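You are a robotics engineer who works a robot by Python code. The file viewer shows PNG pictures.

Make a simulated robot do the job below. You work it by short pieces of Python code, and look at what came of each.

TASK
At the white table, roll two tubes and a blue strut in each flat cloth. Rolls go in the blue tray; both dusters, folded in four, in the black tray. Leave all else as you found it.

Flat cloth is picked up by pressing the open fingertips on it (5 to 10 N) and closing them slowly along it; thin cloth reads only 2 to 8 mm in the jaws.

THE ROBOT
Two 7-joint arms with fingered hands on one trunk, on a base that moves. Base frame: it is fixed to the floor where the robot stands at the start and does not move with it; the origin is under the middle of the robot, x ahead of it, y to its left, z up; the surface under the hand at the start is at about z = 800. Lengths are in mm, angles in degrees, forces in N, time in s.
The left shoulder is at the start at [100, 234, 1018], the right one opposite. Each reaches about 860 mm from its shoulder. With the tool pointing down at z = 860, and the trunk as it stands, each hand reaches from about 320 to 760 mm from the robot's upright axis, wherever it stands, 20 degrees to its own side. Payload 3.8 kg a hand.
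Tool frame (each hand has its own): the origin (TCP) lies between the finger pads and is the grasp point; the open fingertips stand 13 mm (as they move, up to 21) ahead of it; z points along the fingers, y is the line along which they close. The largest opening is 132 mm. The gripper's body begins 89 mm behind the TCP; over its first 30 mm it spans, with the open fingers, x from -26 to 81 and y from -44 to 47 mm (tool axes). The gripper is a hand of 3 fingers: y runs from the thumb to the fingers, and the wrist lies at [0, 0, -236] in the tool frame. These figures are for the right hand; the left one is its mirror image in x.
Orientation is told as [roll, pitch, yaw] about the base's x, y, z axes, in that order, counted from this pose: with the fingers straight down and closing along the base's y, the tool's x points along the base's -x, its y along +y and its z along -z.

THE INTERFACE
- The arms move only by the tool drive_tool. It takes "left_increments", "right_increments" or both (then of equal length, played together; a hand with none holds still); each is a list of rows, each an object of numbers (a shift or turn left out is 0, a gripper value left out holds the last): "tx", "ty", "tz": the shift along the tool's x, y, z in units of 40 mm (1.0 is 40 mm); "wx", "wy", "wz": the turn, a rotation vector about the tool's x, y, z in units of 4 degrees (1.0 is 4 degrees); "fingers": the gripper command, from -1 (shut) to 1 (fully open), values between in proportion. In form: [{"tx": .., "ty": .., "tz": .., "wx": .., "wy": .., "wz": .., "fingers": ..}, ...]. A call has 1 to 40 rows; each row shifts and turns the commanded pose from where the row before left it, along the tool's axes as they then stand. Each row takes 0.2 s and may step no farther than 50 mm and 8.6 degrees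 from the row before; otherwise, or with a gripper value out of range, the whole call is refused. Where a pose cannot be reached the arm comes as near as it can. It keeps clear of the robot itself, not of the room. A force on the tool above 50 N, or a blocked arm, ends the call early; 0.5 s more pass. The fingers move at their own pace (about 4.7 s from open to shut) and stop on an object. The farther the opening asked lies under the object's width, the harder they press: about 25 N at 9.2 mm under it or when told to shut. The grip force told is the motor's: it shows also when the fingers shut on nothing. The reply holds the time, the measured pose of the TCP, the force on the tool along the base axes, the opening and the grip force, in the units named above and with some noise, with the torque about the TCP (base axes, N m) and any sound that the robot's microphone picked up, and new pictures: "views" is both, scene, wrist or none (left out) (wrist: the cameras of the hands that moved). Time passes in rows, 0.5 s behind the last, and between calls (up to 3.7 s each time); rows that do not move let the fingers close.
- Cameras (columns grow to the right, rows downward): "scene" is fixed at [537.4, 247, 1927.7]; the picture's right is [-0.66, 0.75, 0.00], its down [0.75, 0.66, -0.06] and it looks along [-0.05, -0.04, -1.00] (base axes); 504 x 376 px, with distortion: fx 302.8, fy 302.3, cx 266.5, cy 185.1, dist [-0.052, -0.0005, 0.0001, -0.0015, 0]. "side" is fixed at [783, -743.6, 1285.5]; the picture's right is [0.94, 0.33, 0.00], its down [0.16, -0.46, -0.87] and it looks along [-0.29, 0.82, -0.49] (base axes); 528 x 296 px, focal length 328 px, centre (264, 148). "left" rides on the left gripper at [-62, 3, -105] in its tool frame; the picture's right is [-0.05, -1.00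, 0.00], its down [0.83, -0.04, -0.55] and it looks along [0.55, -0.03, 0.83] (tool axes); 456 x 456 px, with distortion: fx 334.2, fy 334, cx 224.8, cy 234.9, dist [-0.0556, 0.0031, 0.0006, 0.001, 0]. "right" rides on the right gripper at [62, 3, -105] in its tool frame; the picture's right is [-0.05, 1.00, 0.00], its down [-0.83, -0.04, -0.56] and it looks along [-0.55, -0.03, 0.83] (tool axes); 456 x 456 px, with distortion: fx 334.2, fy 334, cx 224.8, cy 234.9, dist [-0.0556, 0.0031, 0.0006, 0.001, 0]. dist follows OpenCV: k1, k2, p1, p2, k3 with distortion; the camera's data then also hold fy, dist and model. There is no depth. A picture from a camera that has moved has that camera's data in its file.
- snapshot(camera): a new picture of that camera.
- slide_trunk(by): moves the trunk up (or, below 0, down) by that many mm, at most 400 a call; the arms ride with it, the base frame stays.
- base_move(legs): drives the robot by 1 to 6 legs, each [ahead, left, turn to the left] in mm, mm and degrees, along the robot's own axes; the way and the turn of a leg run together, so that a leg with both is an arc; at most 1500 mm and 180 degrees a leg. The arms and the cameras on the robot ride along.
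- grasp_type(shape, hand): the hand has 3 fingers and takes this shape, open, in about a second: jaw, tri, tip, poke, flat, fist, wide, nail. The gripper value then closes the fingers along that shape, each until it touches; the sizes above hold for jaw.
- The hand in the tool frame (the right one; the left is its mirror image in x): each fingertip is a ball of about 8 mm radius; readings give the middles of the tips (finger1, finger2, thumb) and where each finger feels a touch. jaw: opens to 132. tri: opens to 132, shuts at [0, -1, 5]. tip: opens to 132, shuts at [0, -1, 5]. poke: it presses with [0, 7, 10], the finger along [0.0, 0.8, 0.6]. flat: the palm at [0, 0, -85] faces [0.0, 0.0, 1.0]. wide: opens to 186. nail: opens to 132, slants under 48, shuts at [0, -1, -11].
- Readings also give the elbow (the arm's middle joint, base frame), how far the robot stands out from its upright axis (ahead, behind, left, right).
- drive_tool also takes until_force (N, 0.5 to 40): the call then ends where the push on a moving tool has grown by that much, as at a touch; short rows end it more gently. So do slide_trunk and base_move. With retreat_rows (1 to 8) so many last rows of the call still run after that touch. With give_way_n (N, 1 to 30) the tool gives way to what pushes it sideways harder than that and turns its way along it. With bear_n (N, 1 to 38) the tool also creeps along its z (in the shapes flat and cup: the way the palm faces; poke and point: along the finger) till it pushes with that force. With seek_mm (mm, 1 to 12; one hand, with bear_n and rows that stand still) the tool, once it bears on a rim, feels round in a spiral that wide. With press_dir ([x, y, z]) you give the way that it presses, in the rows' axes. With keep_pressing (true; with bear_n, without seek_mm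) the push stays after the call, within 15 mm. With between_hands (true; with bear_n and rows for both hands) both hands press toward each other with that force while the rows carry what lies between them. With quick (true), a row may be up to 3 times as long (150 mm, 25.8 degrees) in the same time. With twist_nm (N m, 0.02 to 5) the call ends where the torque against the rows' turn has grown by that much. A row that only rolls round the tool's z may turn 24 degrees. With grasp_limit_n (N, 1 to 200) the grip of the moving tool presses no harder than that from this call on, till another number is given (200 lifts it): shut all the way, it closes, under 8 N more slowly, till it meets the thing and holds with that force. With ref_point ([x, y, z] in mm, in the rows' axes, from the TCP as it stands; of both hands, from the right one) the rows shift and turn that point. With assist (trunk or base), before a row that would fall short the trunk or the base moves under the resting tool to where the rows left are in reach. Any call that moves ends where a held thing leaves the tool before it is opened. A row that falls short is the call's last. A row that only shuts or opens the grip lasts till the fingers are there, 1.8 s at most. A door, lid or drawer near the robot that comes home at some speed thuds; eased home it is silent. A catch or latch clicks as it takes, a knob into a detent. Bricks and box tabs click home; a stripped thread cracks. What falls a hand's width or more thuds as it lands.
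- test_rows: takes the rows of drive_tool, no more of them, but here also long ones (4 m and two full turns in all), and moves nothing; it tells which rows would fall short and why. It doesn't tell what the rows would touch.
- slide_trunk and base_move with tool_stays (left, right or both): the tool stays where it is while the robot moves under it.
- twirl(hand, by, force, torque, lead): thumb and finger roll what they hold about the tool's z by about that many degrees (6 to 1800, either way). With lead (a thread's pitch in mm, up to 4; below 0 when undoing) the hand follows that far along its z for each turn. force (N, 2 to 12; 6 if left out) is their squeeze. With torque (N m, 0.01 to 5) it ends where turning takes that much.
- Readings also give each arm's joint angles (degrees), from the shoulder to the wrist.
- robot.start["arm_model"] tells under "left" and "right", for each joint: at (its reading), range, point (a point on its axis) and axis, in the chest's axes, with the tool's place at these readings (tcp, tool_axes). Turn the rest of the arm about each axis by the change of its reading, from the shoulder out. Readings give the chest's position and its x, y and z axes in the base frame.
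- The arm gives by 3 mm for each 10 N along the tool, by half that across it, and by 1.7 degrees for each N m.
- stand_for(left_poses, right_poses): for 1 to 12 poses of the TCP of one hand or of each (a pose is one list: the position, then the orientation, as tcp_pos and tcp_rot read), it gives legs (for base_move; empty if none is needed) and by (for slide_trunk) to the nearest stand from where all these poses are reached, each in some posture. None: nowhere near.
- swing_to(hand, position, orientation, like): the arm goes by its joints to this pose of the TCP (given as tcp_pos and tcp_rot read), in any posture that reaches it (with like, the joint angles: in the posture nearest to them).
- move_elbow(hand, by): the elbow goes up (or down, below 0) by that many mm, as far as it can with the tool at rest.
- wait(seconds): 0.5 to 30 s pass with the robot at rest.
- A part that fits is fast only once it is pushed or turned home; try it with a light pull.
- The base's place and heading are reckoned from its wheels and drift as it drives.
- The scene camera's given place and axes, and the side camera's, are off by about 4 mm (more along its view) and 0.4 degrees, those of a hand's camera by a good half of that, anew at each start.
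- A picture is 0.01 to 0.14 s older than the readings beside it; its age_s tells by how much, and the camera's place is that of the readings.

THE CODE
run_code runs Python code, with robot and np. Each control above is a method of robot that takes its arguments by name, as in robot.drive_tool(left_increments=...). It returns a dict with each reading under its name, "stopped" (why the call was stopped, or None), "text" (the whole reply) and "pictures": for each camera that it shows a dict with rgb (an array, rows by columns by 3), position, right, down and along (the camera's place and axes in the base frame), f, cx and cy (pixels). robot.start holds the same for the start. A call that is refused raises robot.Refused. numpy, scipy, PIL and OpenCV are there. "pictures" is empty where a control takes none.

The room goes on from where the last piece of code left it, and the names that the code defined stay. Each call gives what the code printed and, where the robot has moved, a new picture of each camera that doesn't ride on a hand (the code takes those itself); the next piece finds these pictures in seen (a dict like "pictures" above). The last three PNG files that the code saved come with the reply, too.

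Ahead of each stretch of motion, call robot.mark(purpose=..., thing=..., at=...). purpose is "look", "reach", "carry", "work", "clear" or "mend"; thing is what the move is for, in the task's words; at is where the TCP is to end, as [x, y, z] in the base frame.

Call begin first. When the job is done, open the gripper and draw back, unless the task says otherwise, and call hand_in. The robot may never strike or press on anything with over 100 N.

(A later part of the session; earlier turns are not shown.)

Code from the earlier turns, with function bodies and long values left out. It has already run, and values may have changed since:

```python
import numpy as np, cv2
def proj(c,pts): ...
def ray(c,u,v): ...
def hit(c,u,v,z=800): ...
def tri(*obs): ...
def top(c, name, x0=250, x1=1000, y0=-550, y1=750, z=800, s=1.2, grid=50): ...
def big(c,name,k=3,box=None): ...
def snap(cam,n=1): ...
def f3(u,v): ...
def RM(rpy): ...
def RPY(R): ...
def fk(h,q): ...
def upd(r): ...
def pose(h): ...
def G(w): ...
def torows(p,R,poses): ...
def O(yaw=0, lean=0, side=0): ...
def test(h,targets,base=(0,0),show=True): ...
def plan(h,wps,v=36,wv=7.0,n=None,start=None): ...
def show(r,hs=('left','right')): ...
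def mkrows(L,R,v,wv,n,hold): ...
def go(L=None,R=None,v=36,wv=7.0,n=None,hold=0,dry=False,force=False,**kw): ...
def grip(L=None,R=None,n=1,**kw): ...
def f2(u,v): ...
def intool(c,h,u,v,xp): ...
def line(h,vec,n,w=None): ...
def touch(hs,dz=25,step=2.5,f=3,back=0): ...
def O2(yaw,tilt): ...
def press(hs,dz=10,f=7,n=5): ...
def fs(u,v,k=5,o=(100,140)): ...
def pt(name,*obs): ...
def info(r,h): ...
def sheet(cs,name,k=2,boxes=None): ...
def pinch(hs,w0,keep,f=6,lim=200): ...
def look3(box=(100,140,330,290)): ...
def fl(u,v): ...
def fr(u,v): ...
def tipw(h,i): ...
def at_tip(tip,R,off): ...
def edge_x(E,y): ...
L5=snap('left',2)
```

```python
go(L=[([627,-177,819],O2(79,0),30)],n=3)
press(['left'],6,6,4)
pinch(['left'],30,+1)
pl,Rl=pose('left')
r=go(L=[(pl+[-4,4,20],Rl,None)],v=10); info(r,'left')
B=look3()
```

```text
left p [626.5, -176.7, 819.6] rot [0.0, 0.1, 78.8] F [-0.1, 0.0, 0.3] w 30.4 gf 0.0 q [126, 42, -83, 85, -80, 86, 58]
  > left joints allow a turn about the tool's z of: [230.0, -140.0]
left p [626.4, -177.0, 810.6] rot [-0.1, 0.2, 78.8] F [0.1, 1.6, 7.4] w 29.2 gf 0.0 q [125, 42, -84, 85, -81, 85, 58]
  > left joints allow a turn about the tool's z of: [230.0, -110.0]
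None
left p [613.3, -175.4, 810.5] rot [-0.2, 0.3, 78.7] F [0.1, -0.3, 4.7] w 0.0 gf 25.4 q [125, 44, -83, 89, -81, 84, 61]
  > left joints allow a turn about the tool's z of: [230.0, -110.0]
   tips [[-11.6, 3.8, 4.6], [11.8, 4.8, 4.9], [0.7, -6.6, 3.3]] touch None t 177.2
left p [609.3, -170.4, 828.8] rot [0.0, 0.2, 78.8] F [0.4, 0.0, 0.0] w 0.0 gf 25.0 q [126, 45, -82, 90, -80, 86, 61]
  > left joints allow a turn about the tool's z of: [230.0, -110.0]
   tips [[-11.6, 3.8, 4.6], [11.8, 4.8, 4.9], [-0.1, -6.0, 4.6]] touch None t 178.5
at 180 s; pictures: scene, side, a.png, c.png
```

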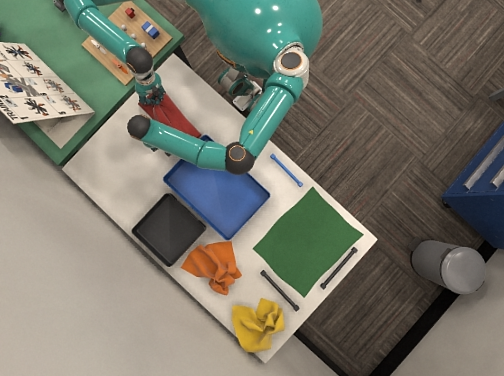

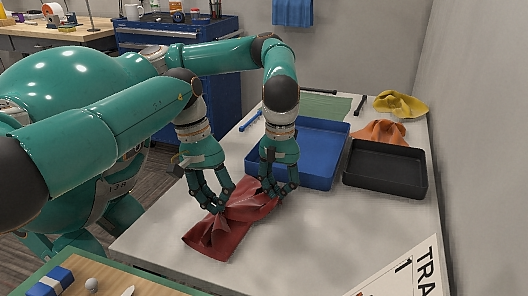

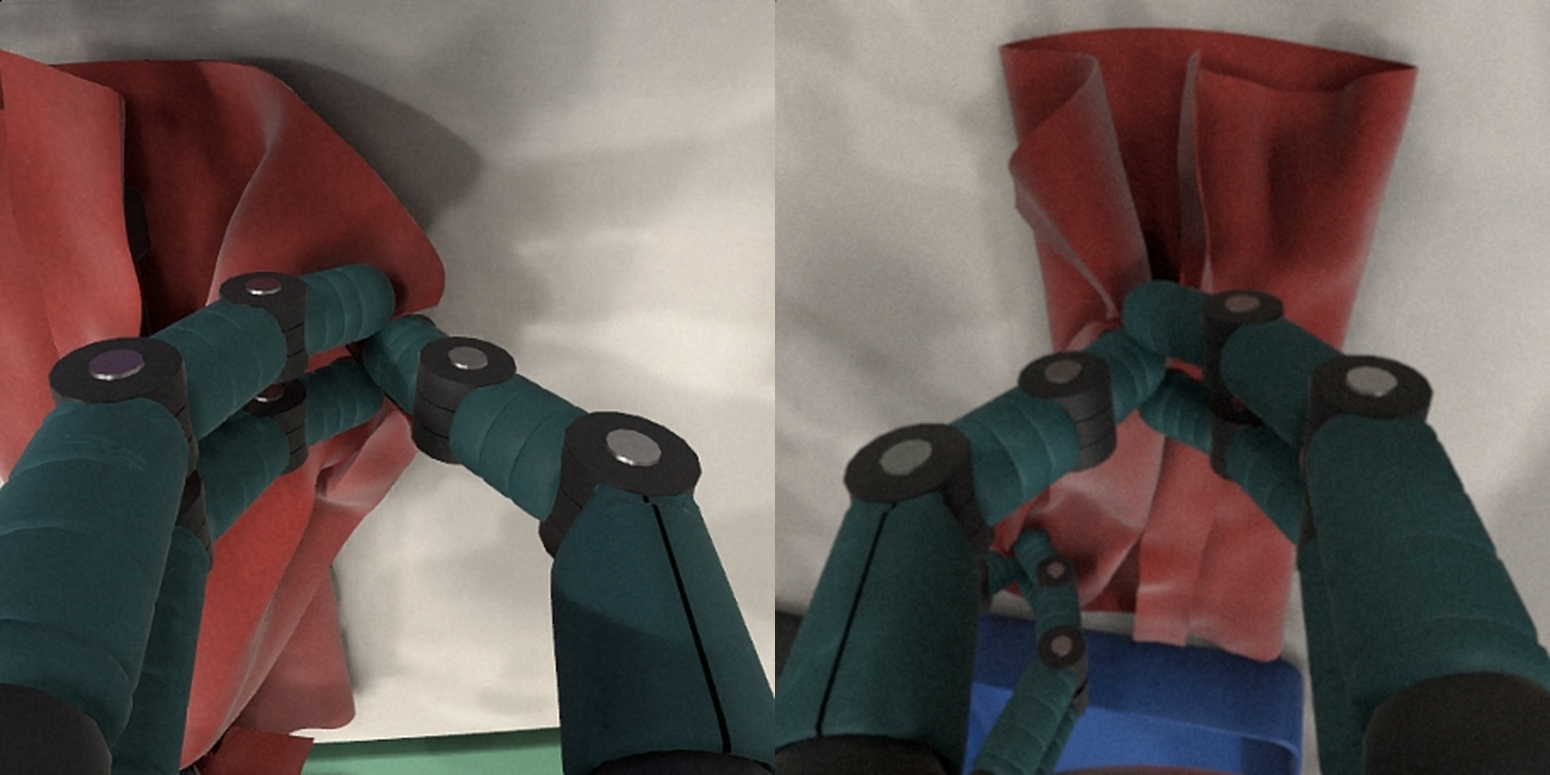

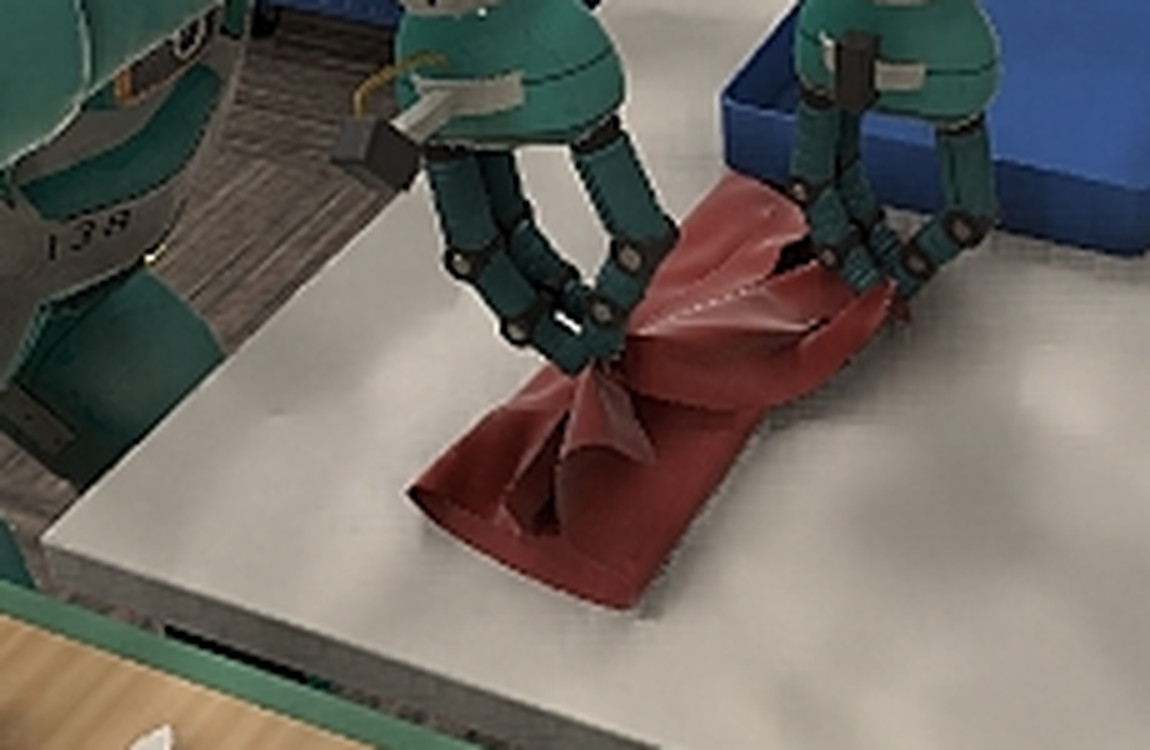

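```python
robot.mark(purpose='work',thing='wind the rest of the red cloth round the bundle',at=[445,-214,822])
go(L=[([592,-158,866],O2(82,4),None),([560,-140,898],O2(86,8),None),([530,-134,908],O2(88,12),None)],
   R=[([535,-294,890],O2(86,12),None),([535,-295,908],O2(86,12),None),([524,-295,914],O2(86,12),None)],v=12,wv=3)
B=look3()
```

```text
left p [529.9, -134.2, 907.8] rot [-11.8, -0.2, 88.2] F [0.4, -0.2, 0.0] w 0.0 gf 25.2 q [136, 59, -79, 119, -81, 88, 89]
right p [523.2, -295.2, 913.7] rot [-12.3, -0.1, 86.4] F [0.0, 0.1, -0.2] w 0.0 gf 24.9 q [130, 65, -71, 124, 99, -93, -87]
  > left joints allow a turn about the tool's z of: [260.0, -80.0]
  > right joints allow a turn about the tool's z of: [260.0, -80.0]
at 185 s; pictures: scene, side, a.png, c.png
```

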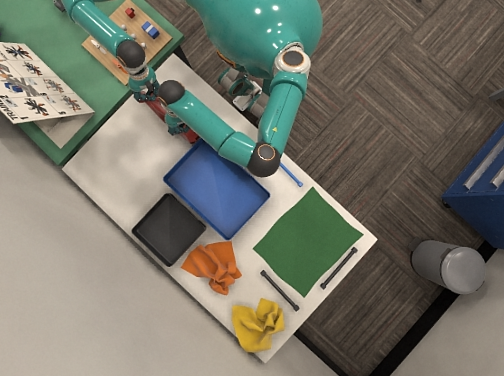

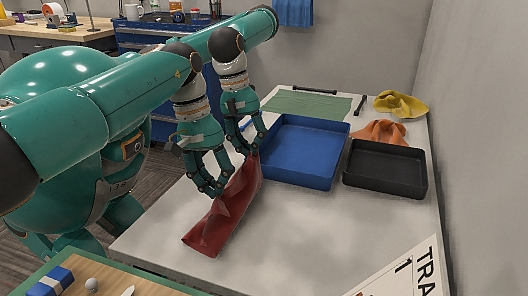

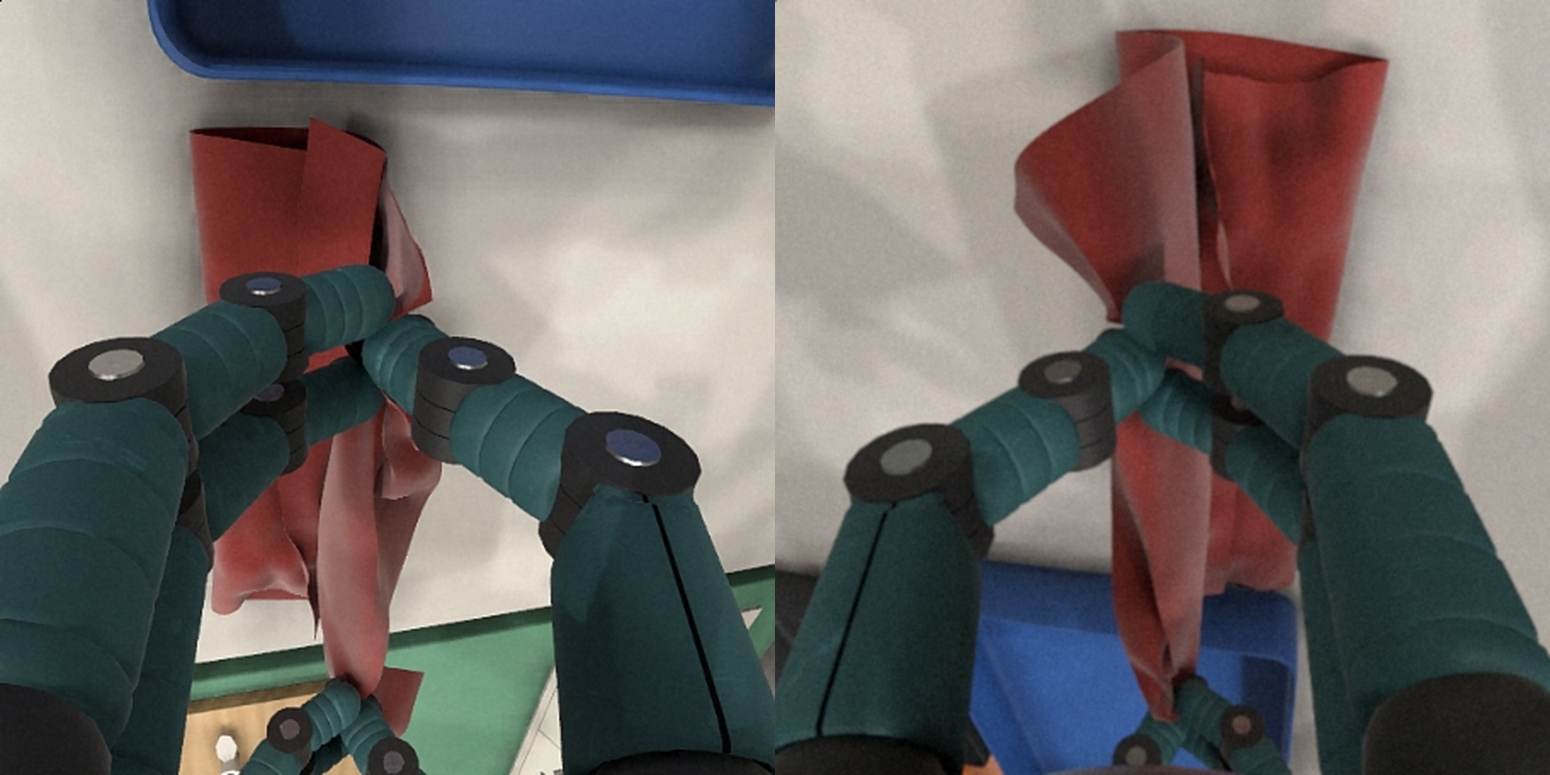

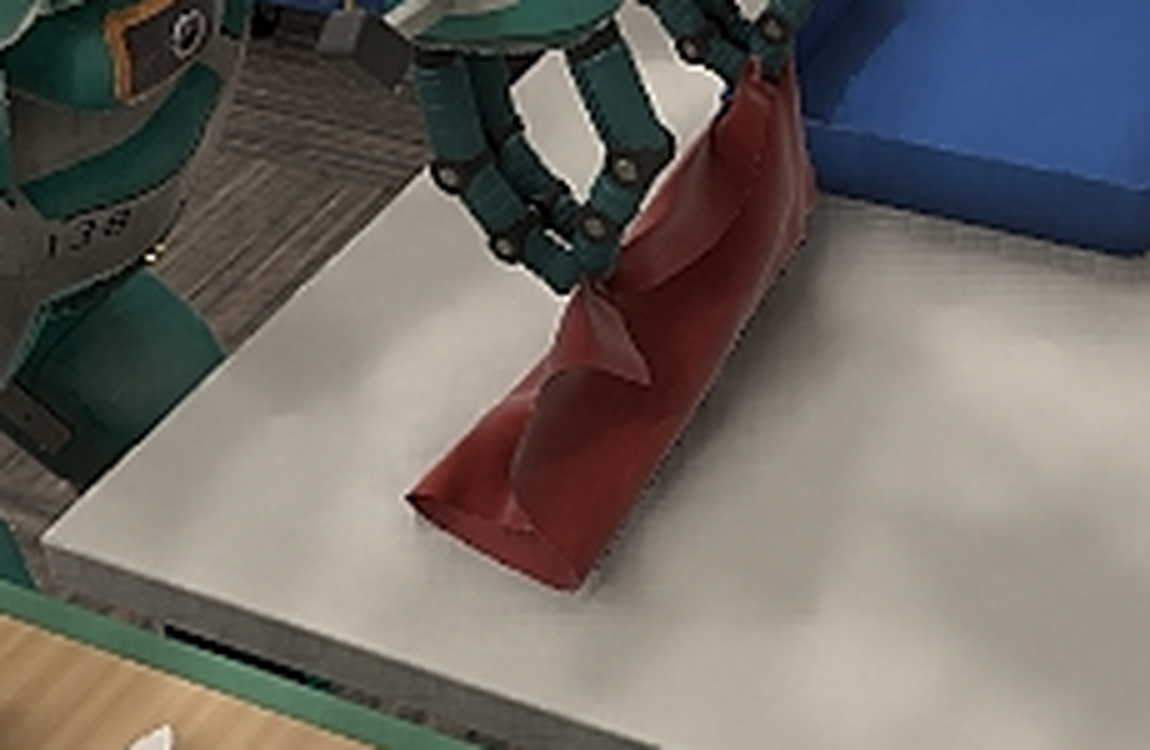

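```python
go(L=[([492,-132,898],O2(87,12),None),([458,-131,866],O2(86,12),None),([444,-131,838],O2(86,10),None),([445,-131,819],O2(86,10),None)],
   R=[([484,-295,904],O2(85,11),None),([447,-295,871],O2(85,9),None),([431,-295,843],O2(85,7),None),([430,-295,824],O2(85,7),None)],v=12,wv=3)
B=look3()
```

```text
left p [445.6, -130.8, 818.6] rot [-10.2, 0.1, 85.8] F [0.0, -0.4, 0.1] w 0.0 gf 25.4 q [129, 56, -84, 138, -91, 82, 106]
right p [430.2, -294.8, 824.0] rot [-7.1, -0.1, 84.8] F [-0.1, 0.1, 0.0] w 0.0 gf 25.4 q [122, 62, -76, 141, 93, -87, -68]
  > left joints allow a turn about the tool's z of: [270.0, -60.0]
  > right joints allow a turn about the tool's z of: [240.0, -100.0]
at 190 s; pictures: scene, side, a.png, c.png
```

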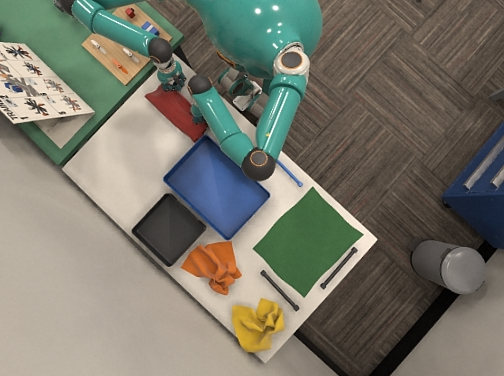

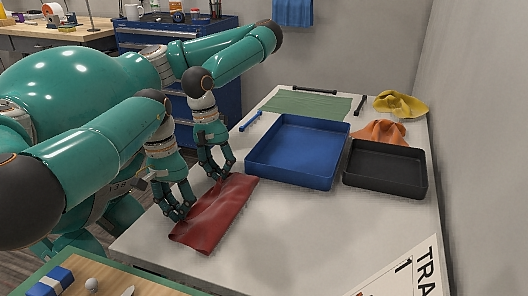

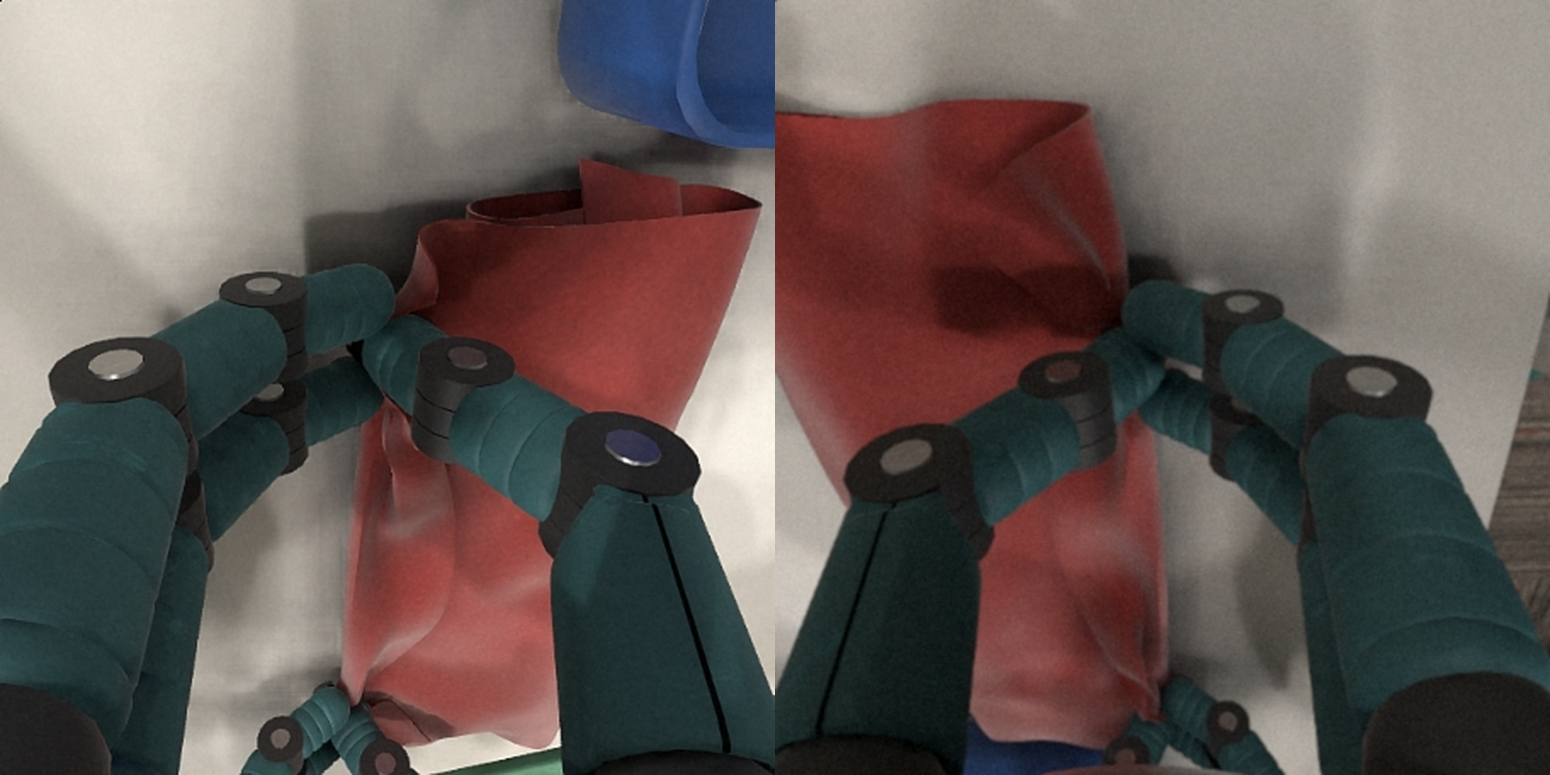

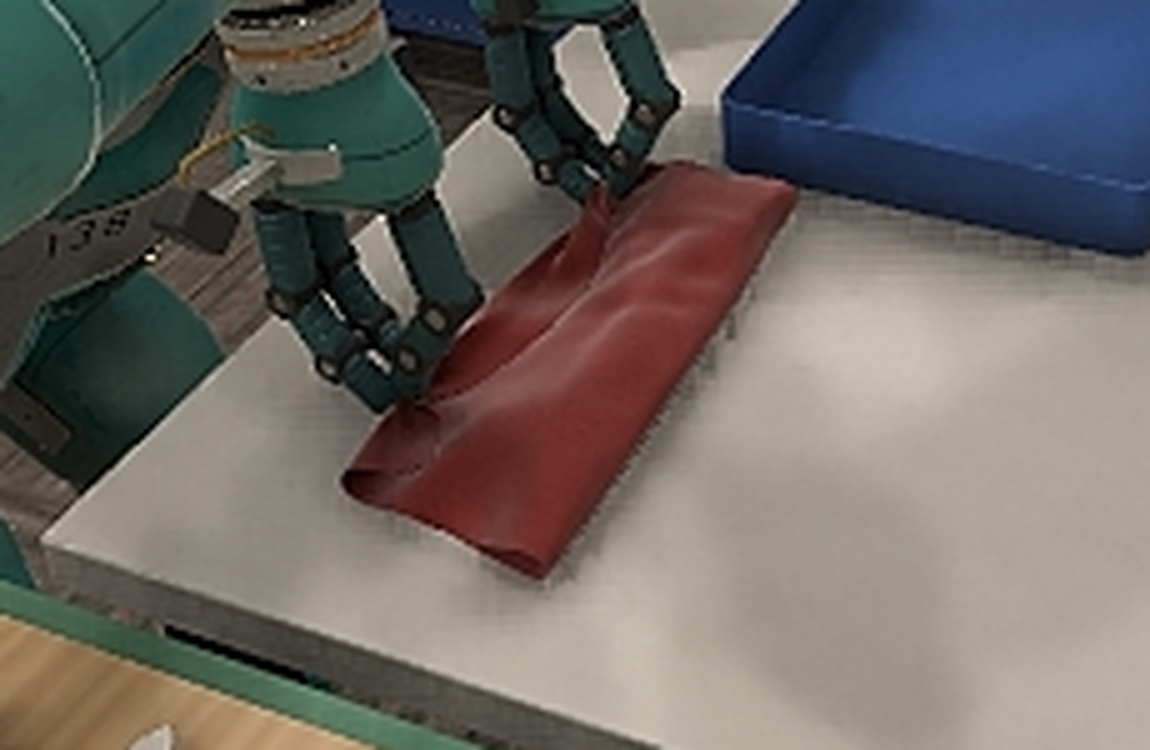

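```python
robot.mark(purpose='clear',thing='end of the red cloth',at=[450,-214,865])
grip(L=16,R=16)
go(L=[([436,-131,835],O2(86,8),60),([455,-135,868],O2(86,4),60)],R=[([421,-295,840],O2(85,4),60),([445,-295,872],O2(85,2),60)],v=14)
L5=snap('left',3);R5=snap('right',3)
big(L5,'a.png',2);big(R5,'b.png',2);big(snap('side',5),'c.png',9,(155,160,275,265))
```

```text
left p [445.6, -130.7, 818.9] rot [-10.2, 0.1, 85.8] F [-0.1, 0.0, 0.3] w 16.4 gf 0.0 q [129, 56, -83, 138, -91, 82, 106]
right p [430.3, -295.0, 824.3] rot [-7.1, -0.1, 84.8] F [-0.2, -0.2, 0.0] w 15.5 gf 0.0 q [122, 62, -76, 141, 93, -87, -68]
  > left joints allow a turn about the tool's z of: [270.0, -60.0]
  > right joints allow a turn about the tool's z of: [240.0, -100.0]
left p [454.8, -135.1, 868.0] rot [-4.0, 0.1, 85.9] F [0.1, 0.3, 0.1] w 59.4 gf 0.1 q [132, 58, -78, 129, -77, 85, 96]
right p [444.9, -294.8, 872.0] rot [-2.1, -0.1, 85.1] F [-0.5, -0.2, -0.4] w 59.6 gf 0.0 q [126, 65, -72, 133, 105, -89, -77]
  > left joints allow a turn about the tool's z of: [270.0, -80.0]
  > right joints allow a turn about the tool's z of: [260.0, -100.0]
at 193 s; pictures: scene, side, a.png, b.png, c.png
```

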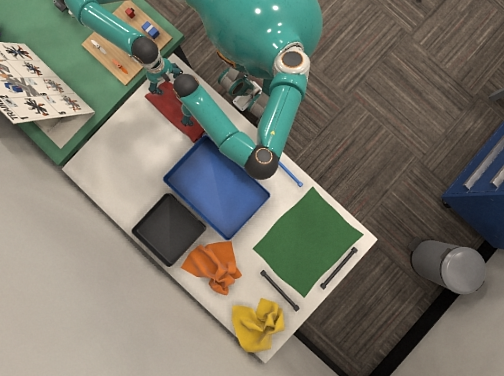

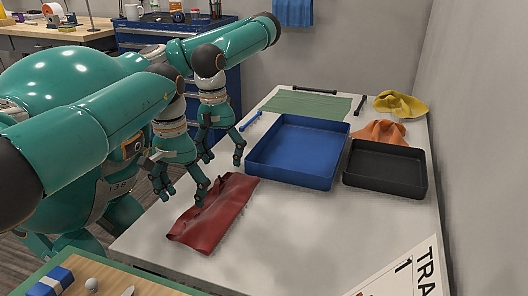

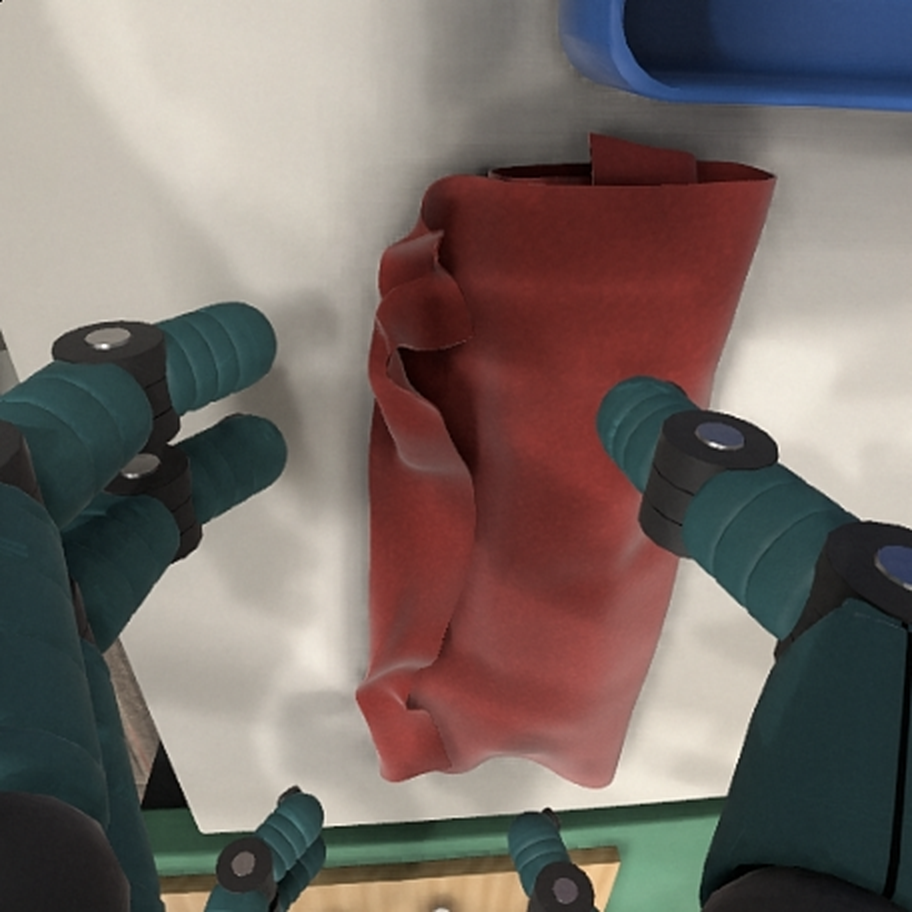

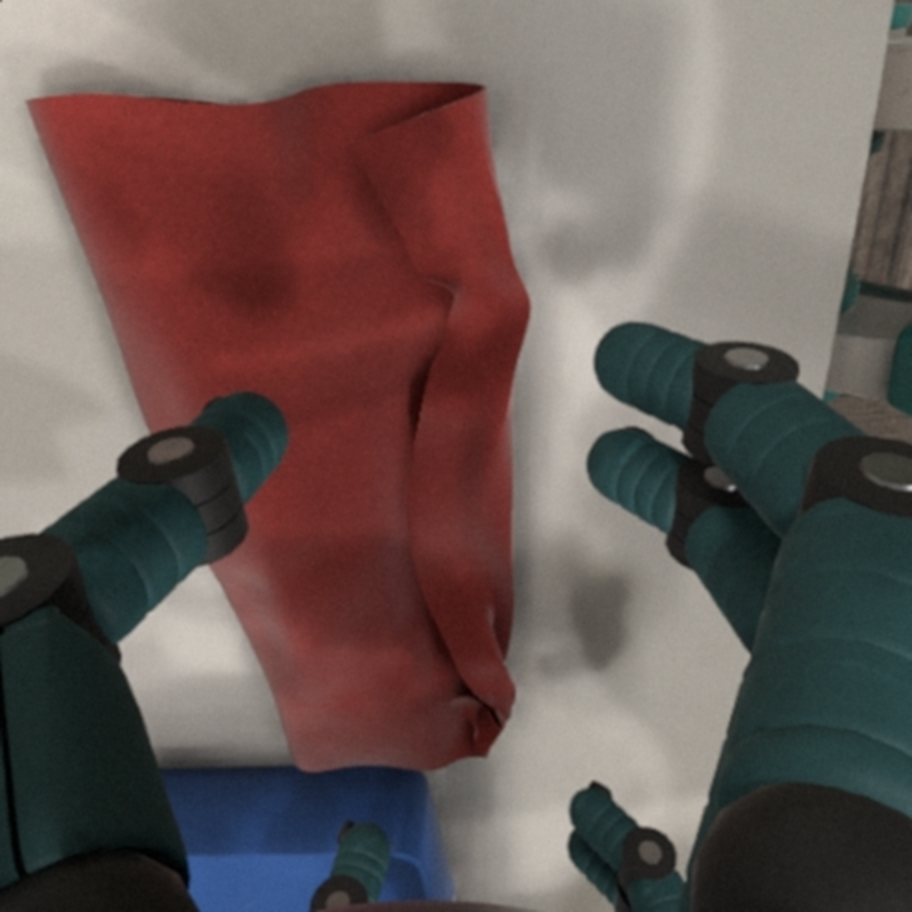

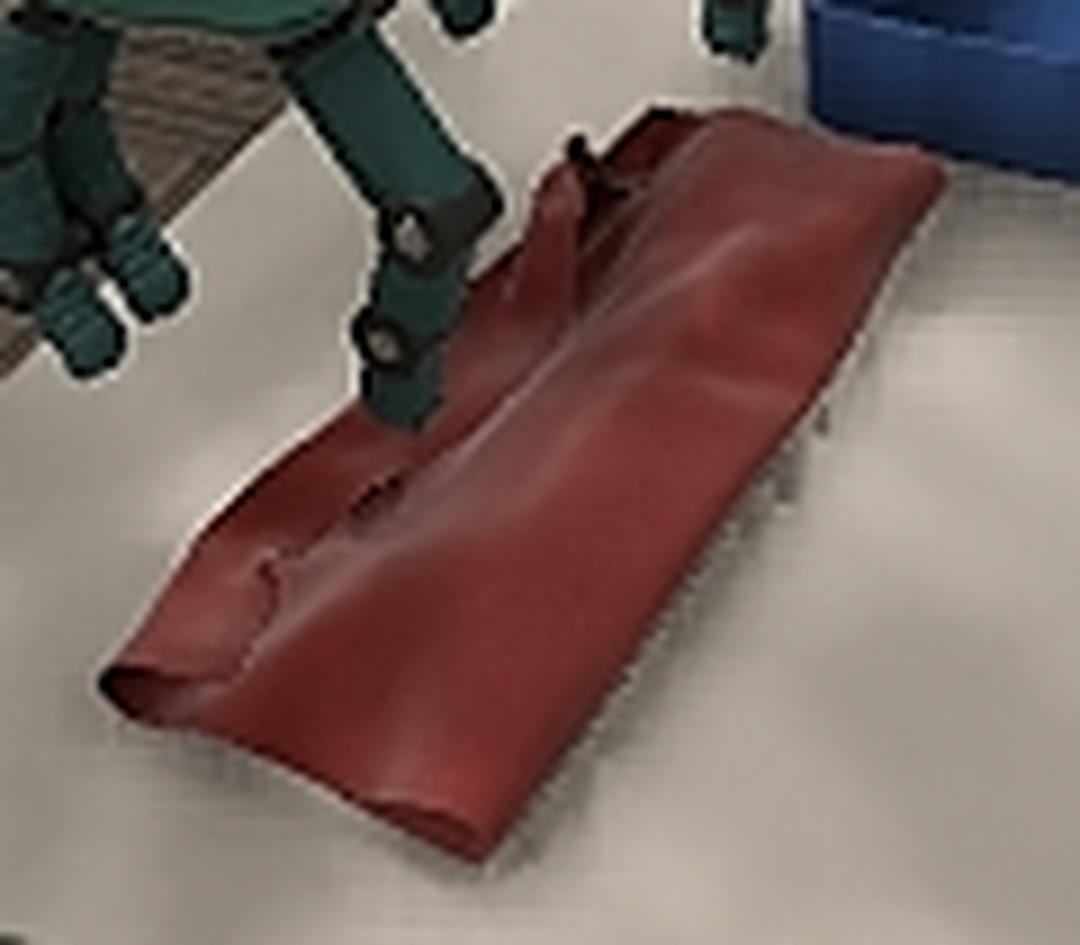

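```python
top(L5,'a.png',400,570,-380,-70,812,3.5,20);top(R5,'b.png',400,570,-380,-70,816,3.5,20)
SD2=snap('side',4)
def fs9(u,v): return fs(u,v,9,(155,160))
pt('right far fold',(R5,*f2(28,102)),(SD2,*fs9(485,858)))
pt('right crest',(R5,*f2(485,87)),(SD2,*fs9(103,683)))
pt('right corner',(R5,*f2(352,143)),(L5,*f2(450,765)))
pt('left far fold',(L5,*f2(775,178)),(SD2,*fs9(945,172)))
pt('left far fold',(L5,*f2(775,178)),(R5,*f2(297,768)))
pt('hem mid',(L5,*f2(474,500)),(R5,*f2(420,590)))
```

```text
right far fold [ 537.7 -360.9  806.4] [1.3 1.3]
right crest [ 432.6 -346.3  807.3] [0.3 0.3]
right corner [ 459.5 -338.9  807.2] [4.7 4.7]
left far fold [ 540.7 -101.5  809.7] [3.9 3.9]
left far fold [ 538.9 -103.3  811.8] [2.7 2.7]
hem mid [ 468.6 -196.8  806.3] [3.3 3.3]
at 193 s; pictures: a.png, b.png
```

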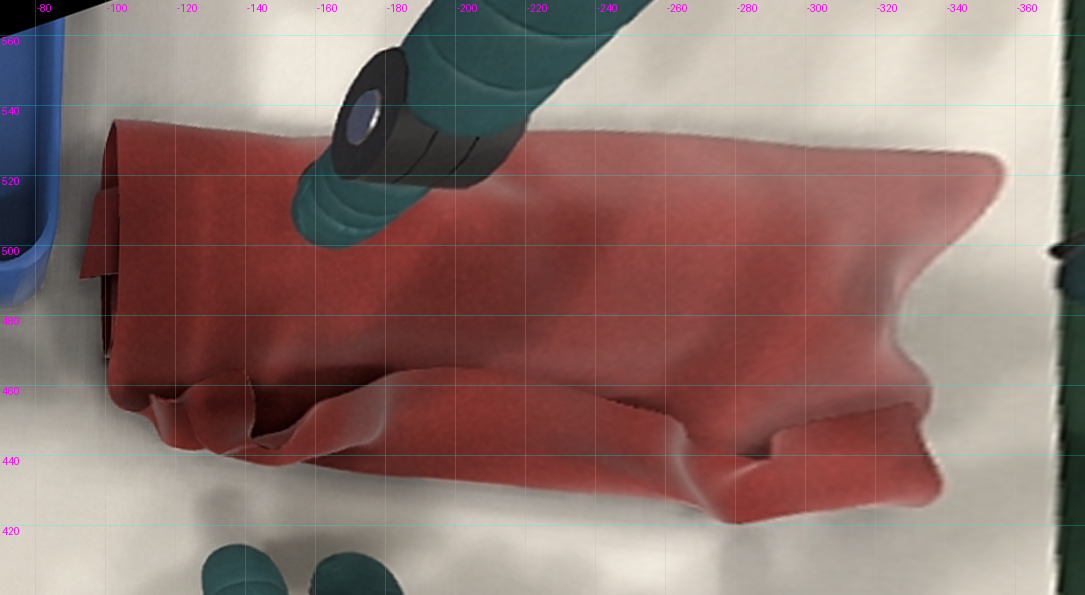

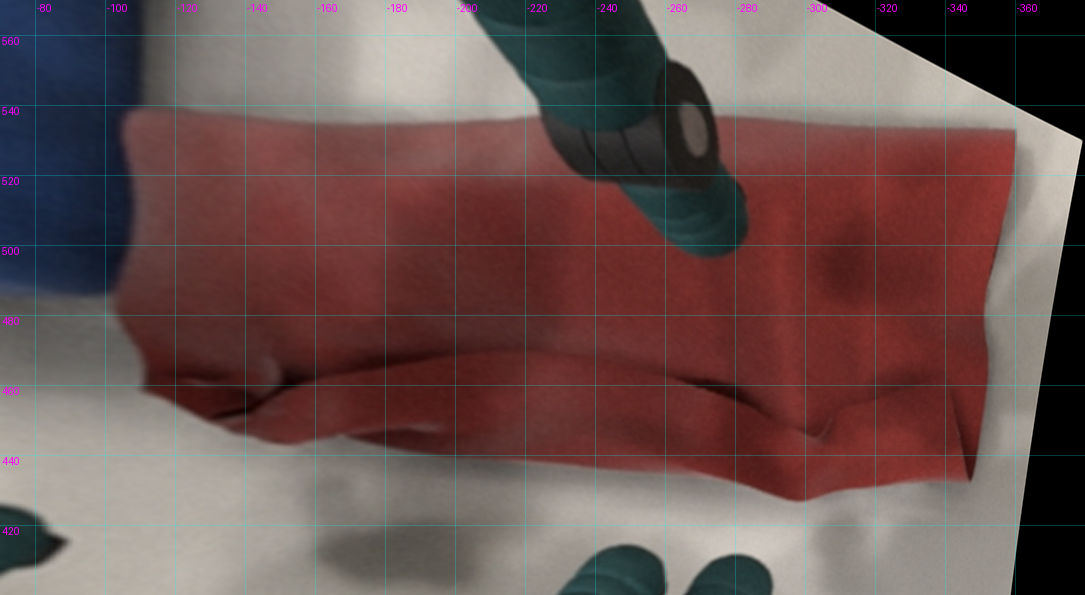

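```python
def span_pose(thumb,fing,yaw=90):
    """TCP pose and opening with thumb and finger tip centres at the given points (thumb far, fingers near), closing line along yaw-90"""
    thumb=np.array(thumb,float);fing=np.array(fing,float)
    d=np.linalg.norm(thumb-fing); lean=np.degrees(np.arcsin((thumb[2]-fing[2]-1.2)/d))
    R=O2(yaw,lean); w=d-17
    return (thumb+fing)/2-R@np.array([0,-0.5,4.4]),R,w
robot.mark(purpose='work',thing='smooth out the end of the red cloth',at=[447,-212,818])
th=np.array([500,-212,826.])
p0,Rs,w0=span_pose(th,[452,-210,808],88); print(p0,RPY(Rs),w0)
go(L=[([470,-190,862],O2(88,14),w0),(p0+[0,0,16],Rs,w0),(p0+[0,0,6],Rs,w0)],R=[([440,-345,885],O2(88,0),30),([440,-385,900],O2(90,0),30)],n=7)
r=upd(robot.drive_tool(left_increments=line('left',[0,0,-5],2)+[{}]*4,bear_n=4)); show(r,['left']); info(r,'left')
B=look3()
```

```text
[ 474.08788324 -210.93322741  820.99366385] [-19.11504966   0.          88.        ] 34.30302135352264
left p [474.0, -211.6, 826.4] rot [-18.8, -0.3, 88.1] F [-0.2, 0.4, 0.1] w 34.6 gf 0.2 q [135, 40, -86, 127, -97, 84, 115]
right p [439.8, -385.1, 899.9] rot [0.2, -0.1, 89.6] F [-0.4, 0.0, -0.7] w 29.8 gf 0.1 q [124, 85, -67, 136, 114, -92, -98]
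  > left joints allow a turn about the tool's z of: [280.0, -60.0]
  > right joints allow a turn about the tool's z of: [270.0, -80.0]
left p [475.3, -211.4, 818.4] rot [-18.7, -0.3, 88.0] F [0.2, 1.1, 4.7] w 33.8 gf 0.1 q [134, 40, -87, 127, -98, 84, 115]
  > left joints allow a turn about the tool's z of: [290.0, -60.0]
   tips [[-12.9, 23.6, 5.2], [12.3, 24.3, 5.3], [0.2, -26.3, 3.2]] touch None t 196.2
at 196 s; pictures: scene, side, a.png, c.png
```

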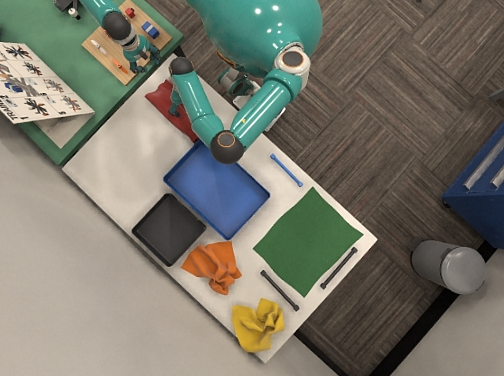

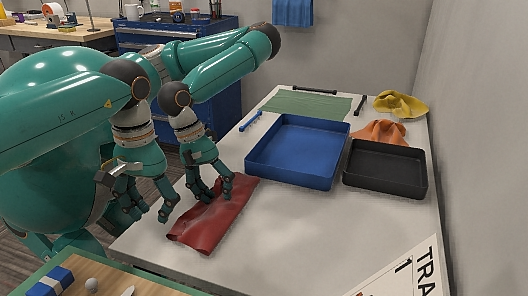

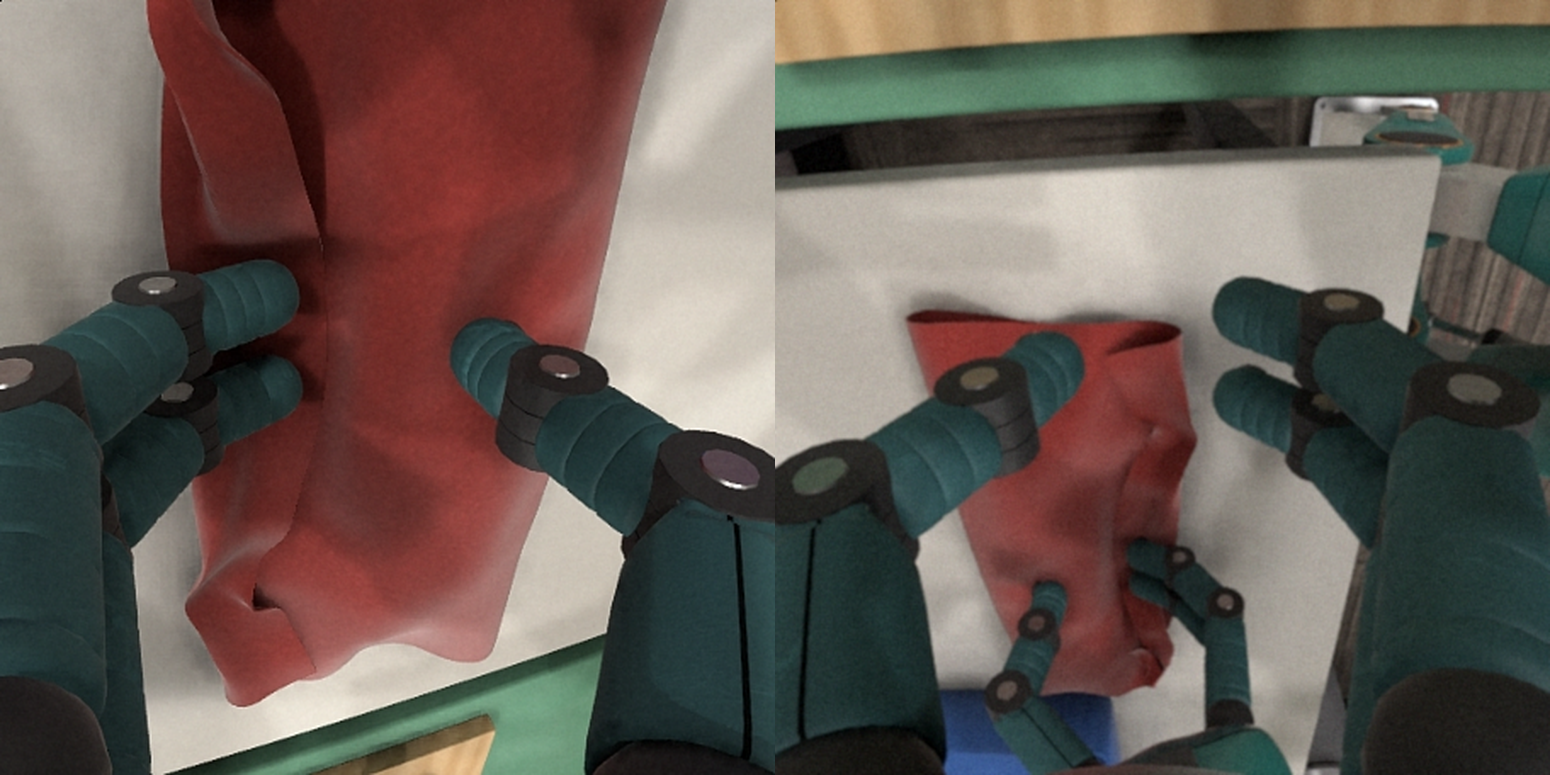

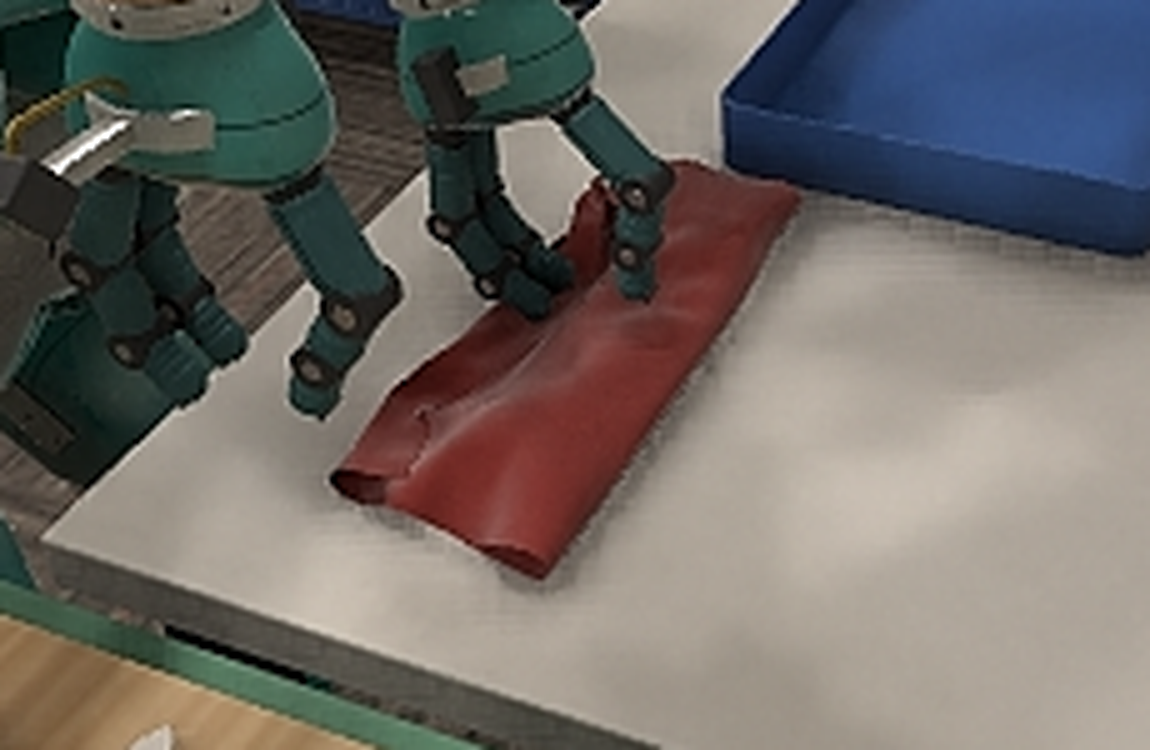

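```python
t0=tipw('left',2); f0=(tipw('left',0)+tipw('left',1))/2; print(t0,f0)
poses=[]
for i in range(10):
    k=(i+1)/10
    p_,R_,w_=span_pose(t0+[0,0,-2.5*min(1,k*3)],f0+[-55*k,2*k,-0.7*k],88); poses.append((p_,R_,None))
poses=[(a,b,w_) for a,b,c in poses]
rows=torows(*pose('left'),poses)+[{}]
print(robot.test_rows(left_increments=rows)['text'][:100])
r=upd(robot.drive_tool(left_increments=rows,bear_n=4)); show(r,['left']); info(r,'left')
B=look3()
```

```text
[ 501.21382464 -212.5333468   823.79992753] [ 454.32310774 -210.30100867  805.75020913]
every row is in reach
left fingertips at the last pose, as now bent (base frame): [[427.0, -197.0, 8
left p [449.0, -210.2, 818.7] rot [-9.1, 0.2, 88.3] F [0.2, 0.4, 1.4] w 66.4 gf 2.0 q [132, 41, -83, 125, -89, 82, 111]
  > left joints allow a turn about the tool's z of: [280.0, -60.0]
   tips [[-12.0, 39.5, 4.9], [12.0, 38.7, 5.7], [-0.2, -44.7, 4.3]] touch None t 198.9
at 199 s; pictures: scene, side, a.png, c.png
```

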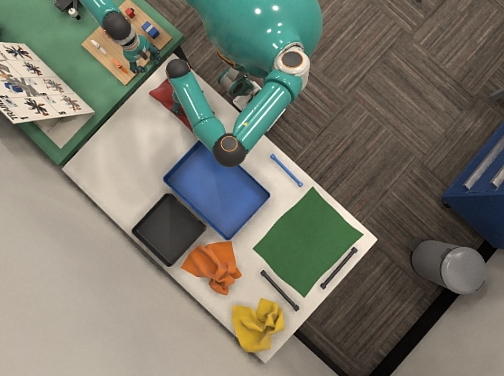

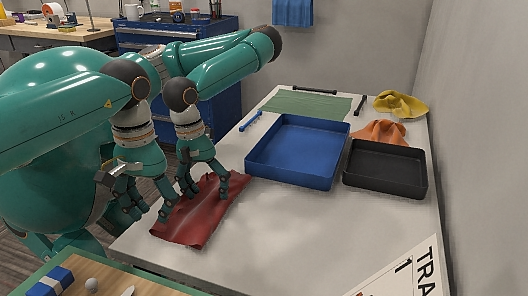

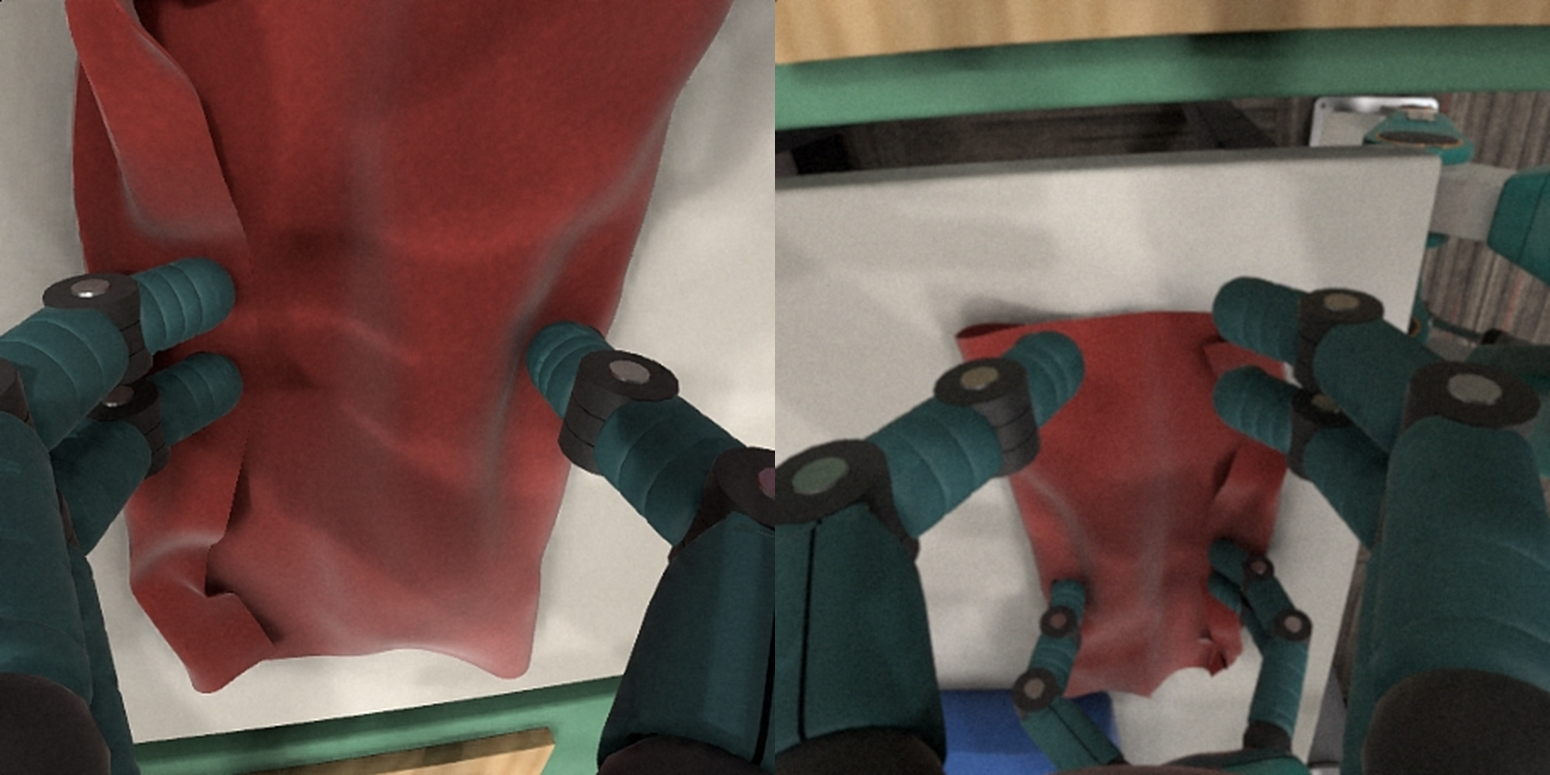

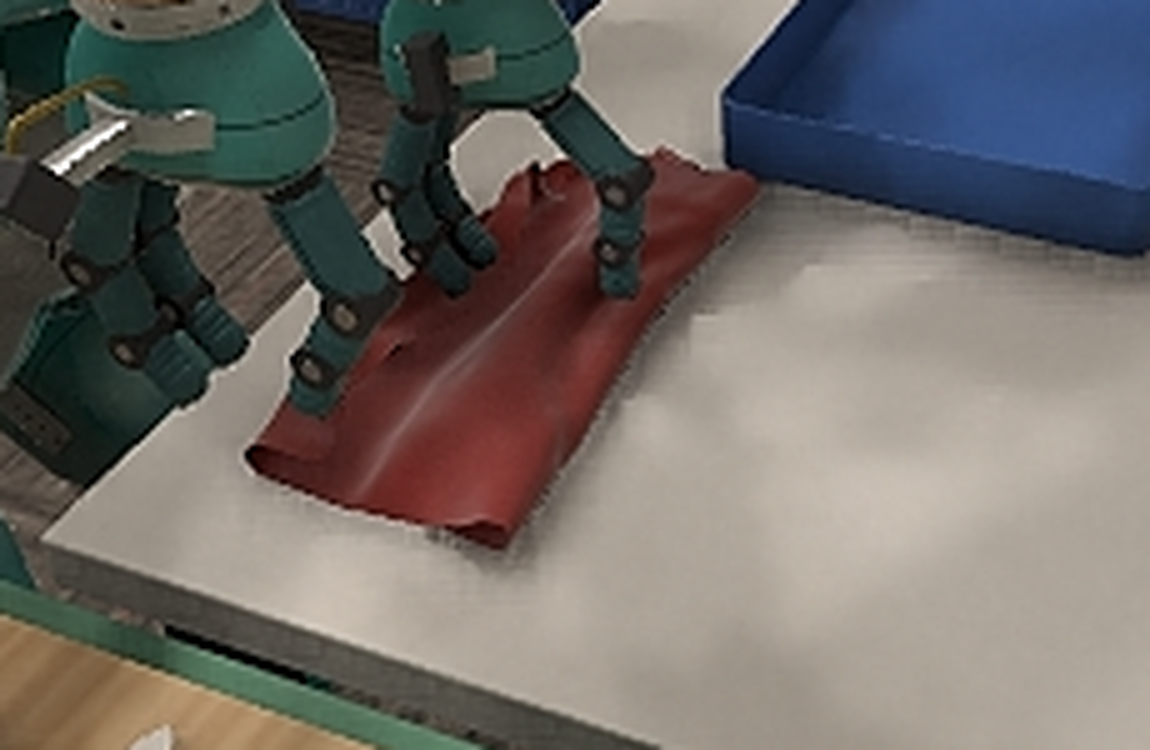

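```python
robot.mark(purpose='reach',thing='red roll',at=[475,-205,812])
go(L=[([449,-209,842],O2(88,8),80),([470,-160,872],O2(88,0),80)],v=25)
L5=snap('left',3);R5=snap('right',3)
big(L5,'a.png',2);top(L5,'b.png',360,550,-380,-70,810,3.5,20);big(R5,'c.png',4,(60,150,300,430))
```

```text
left p [470.5, -160.3, 871.7] rot [0.5, -0.1, 87.8] F [0.0, 0.1, 0.3] w 78.5 gf 0.0 q [131, 52, -77, 120, -74, 88, 94]
  > left joints allow a turn about the tool's z of: [270.0, -80.0]
at 201 s; pictures: scene, side, a.png, b.png, c.png
```

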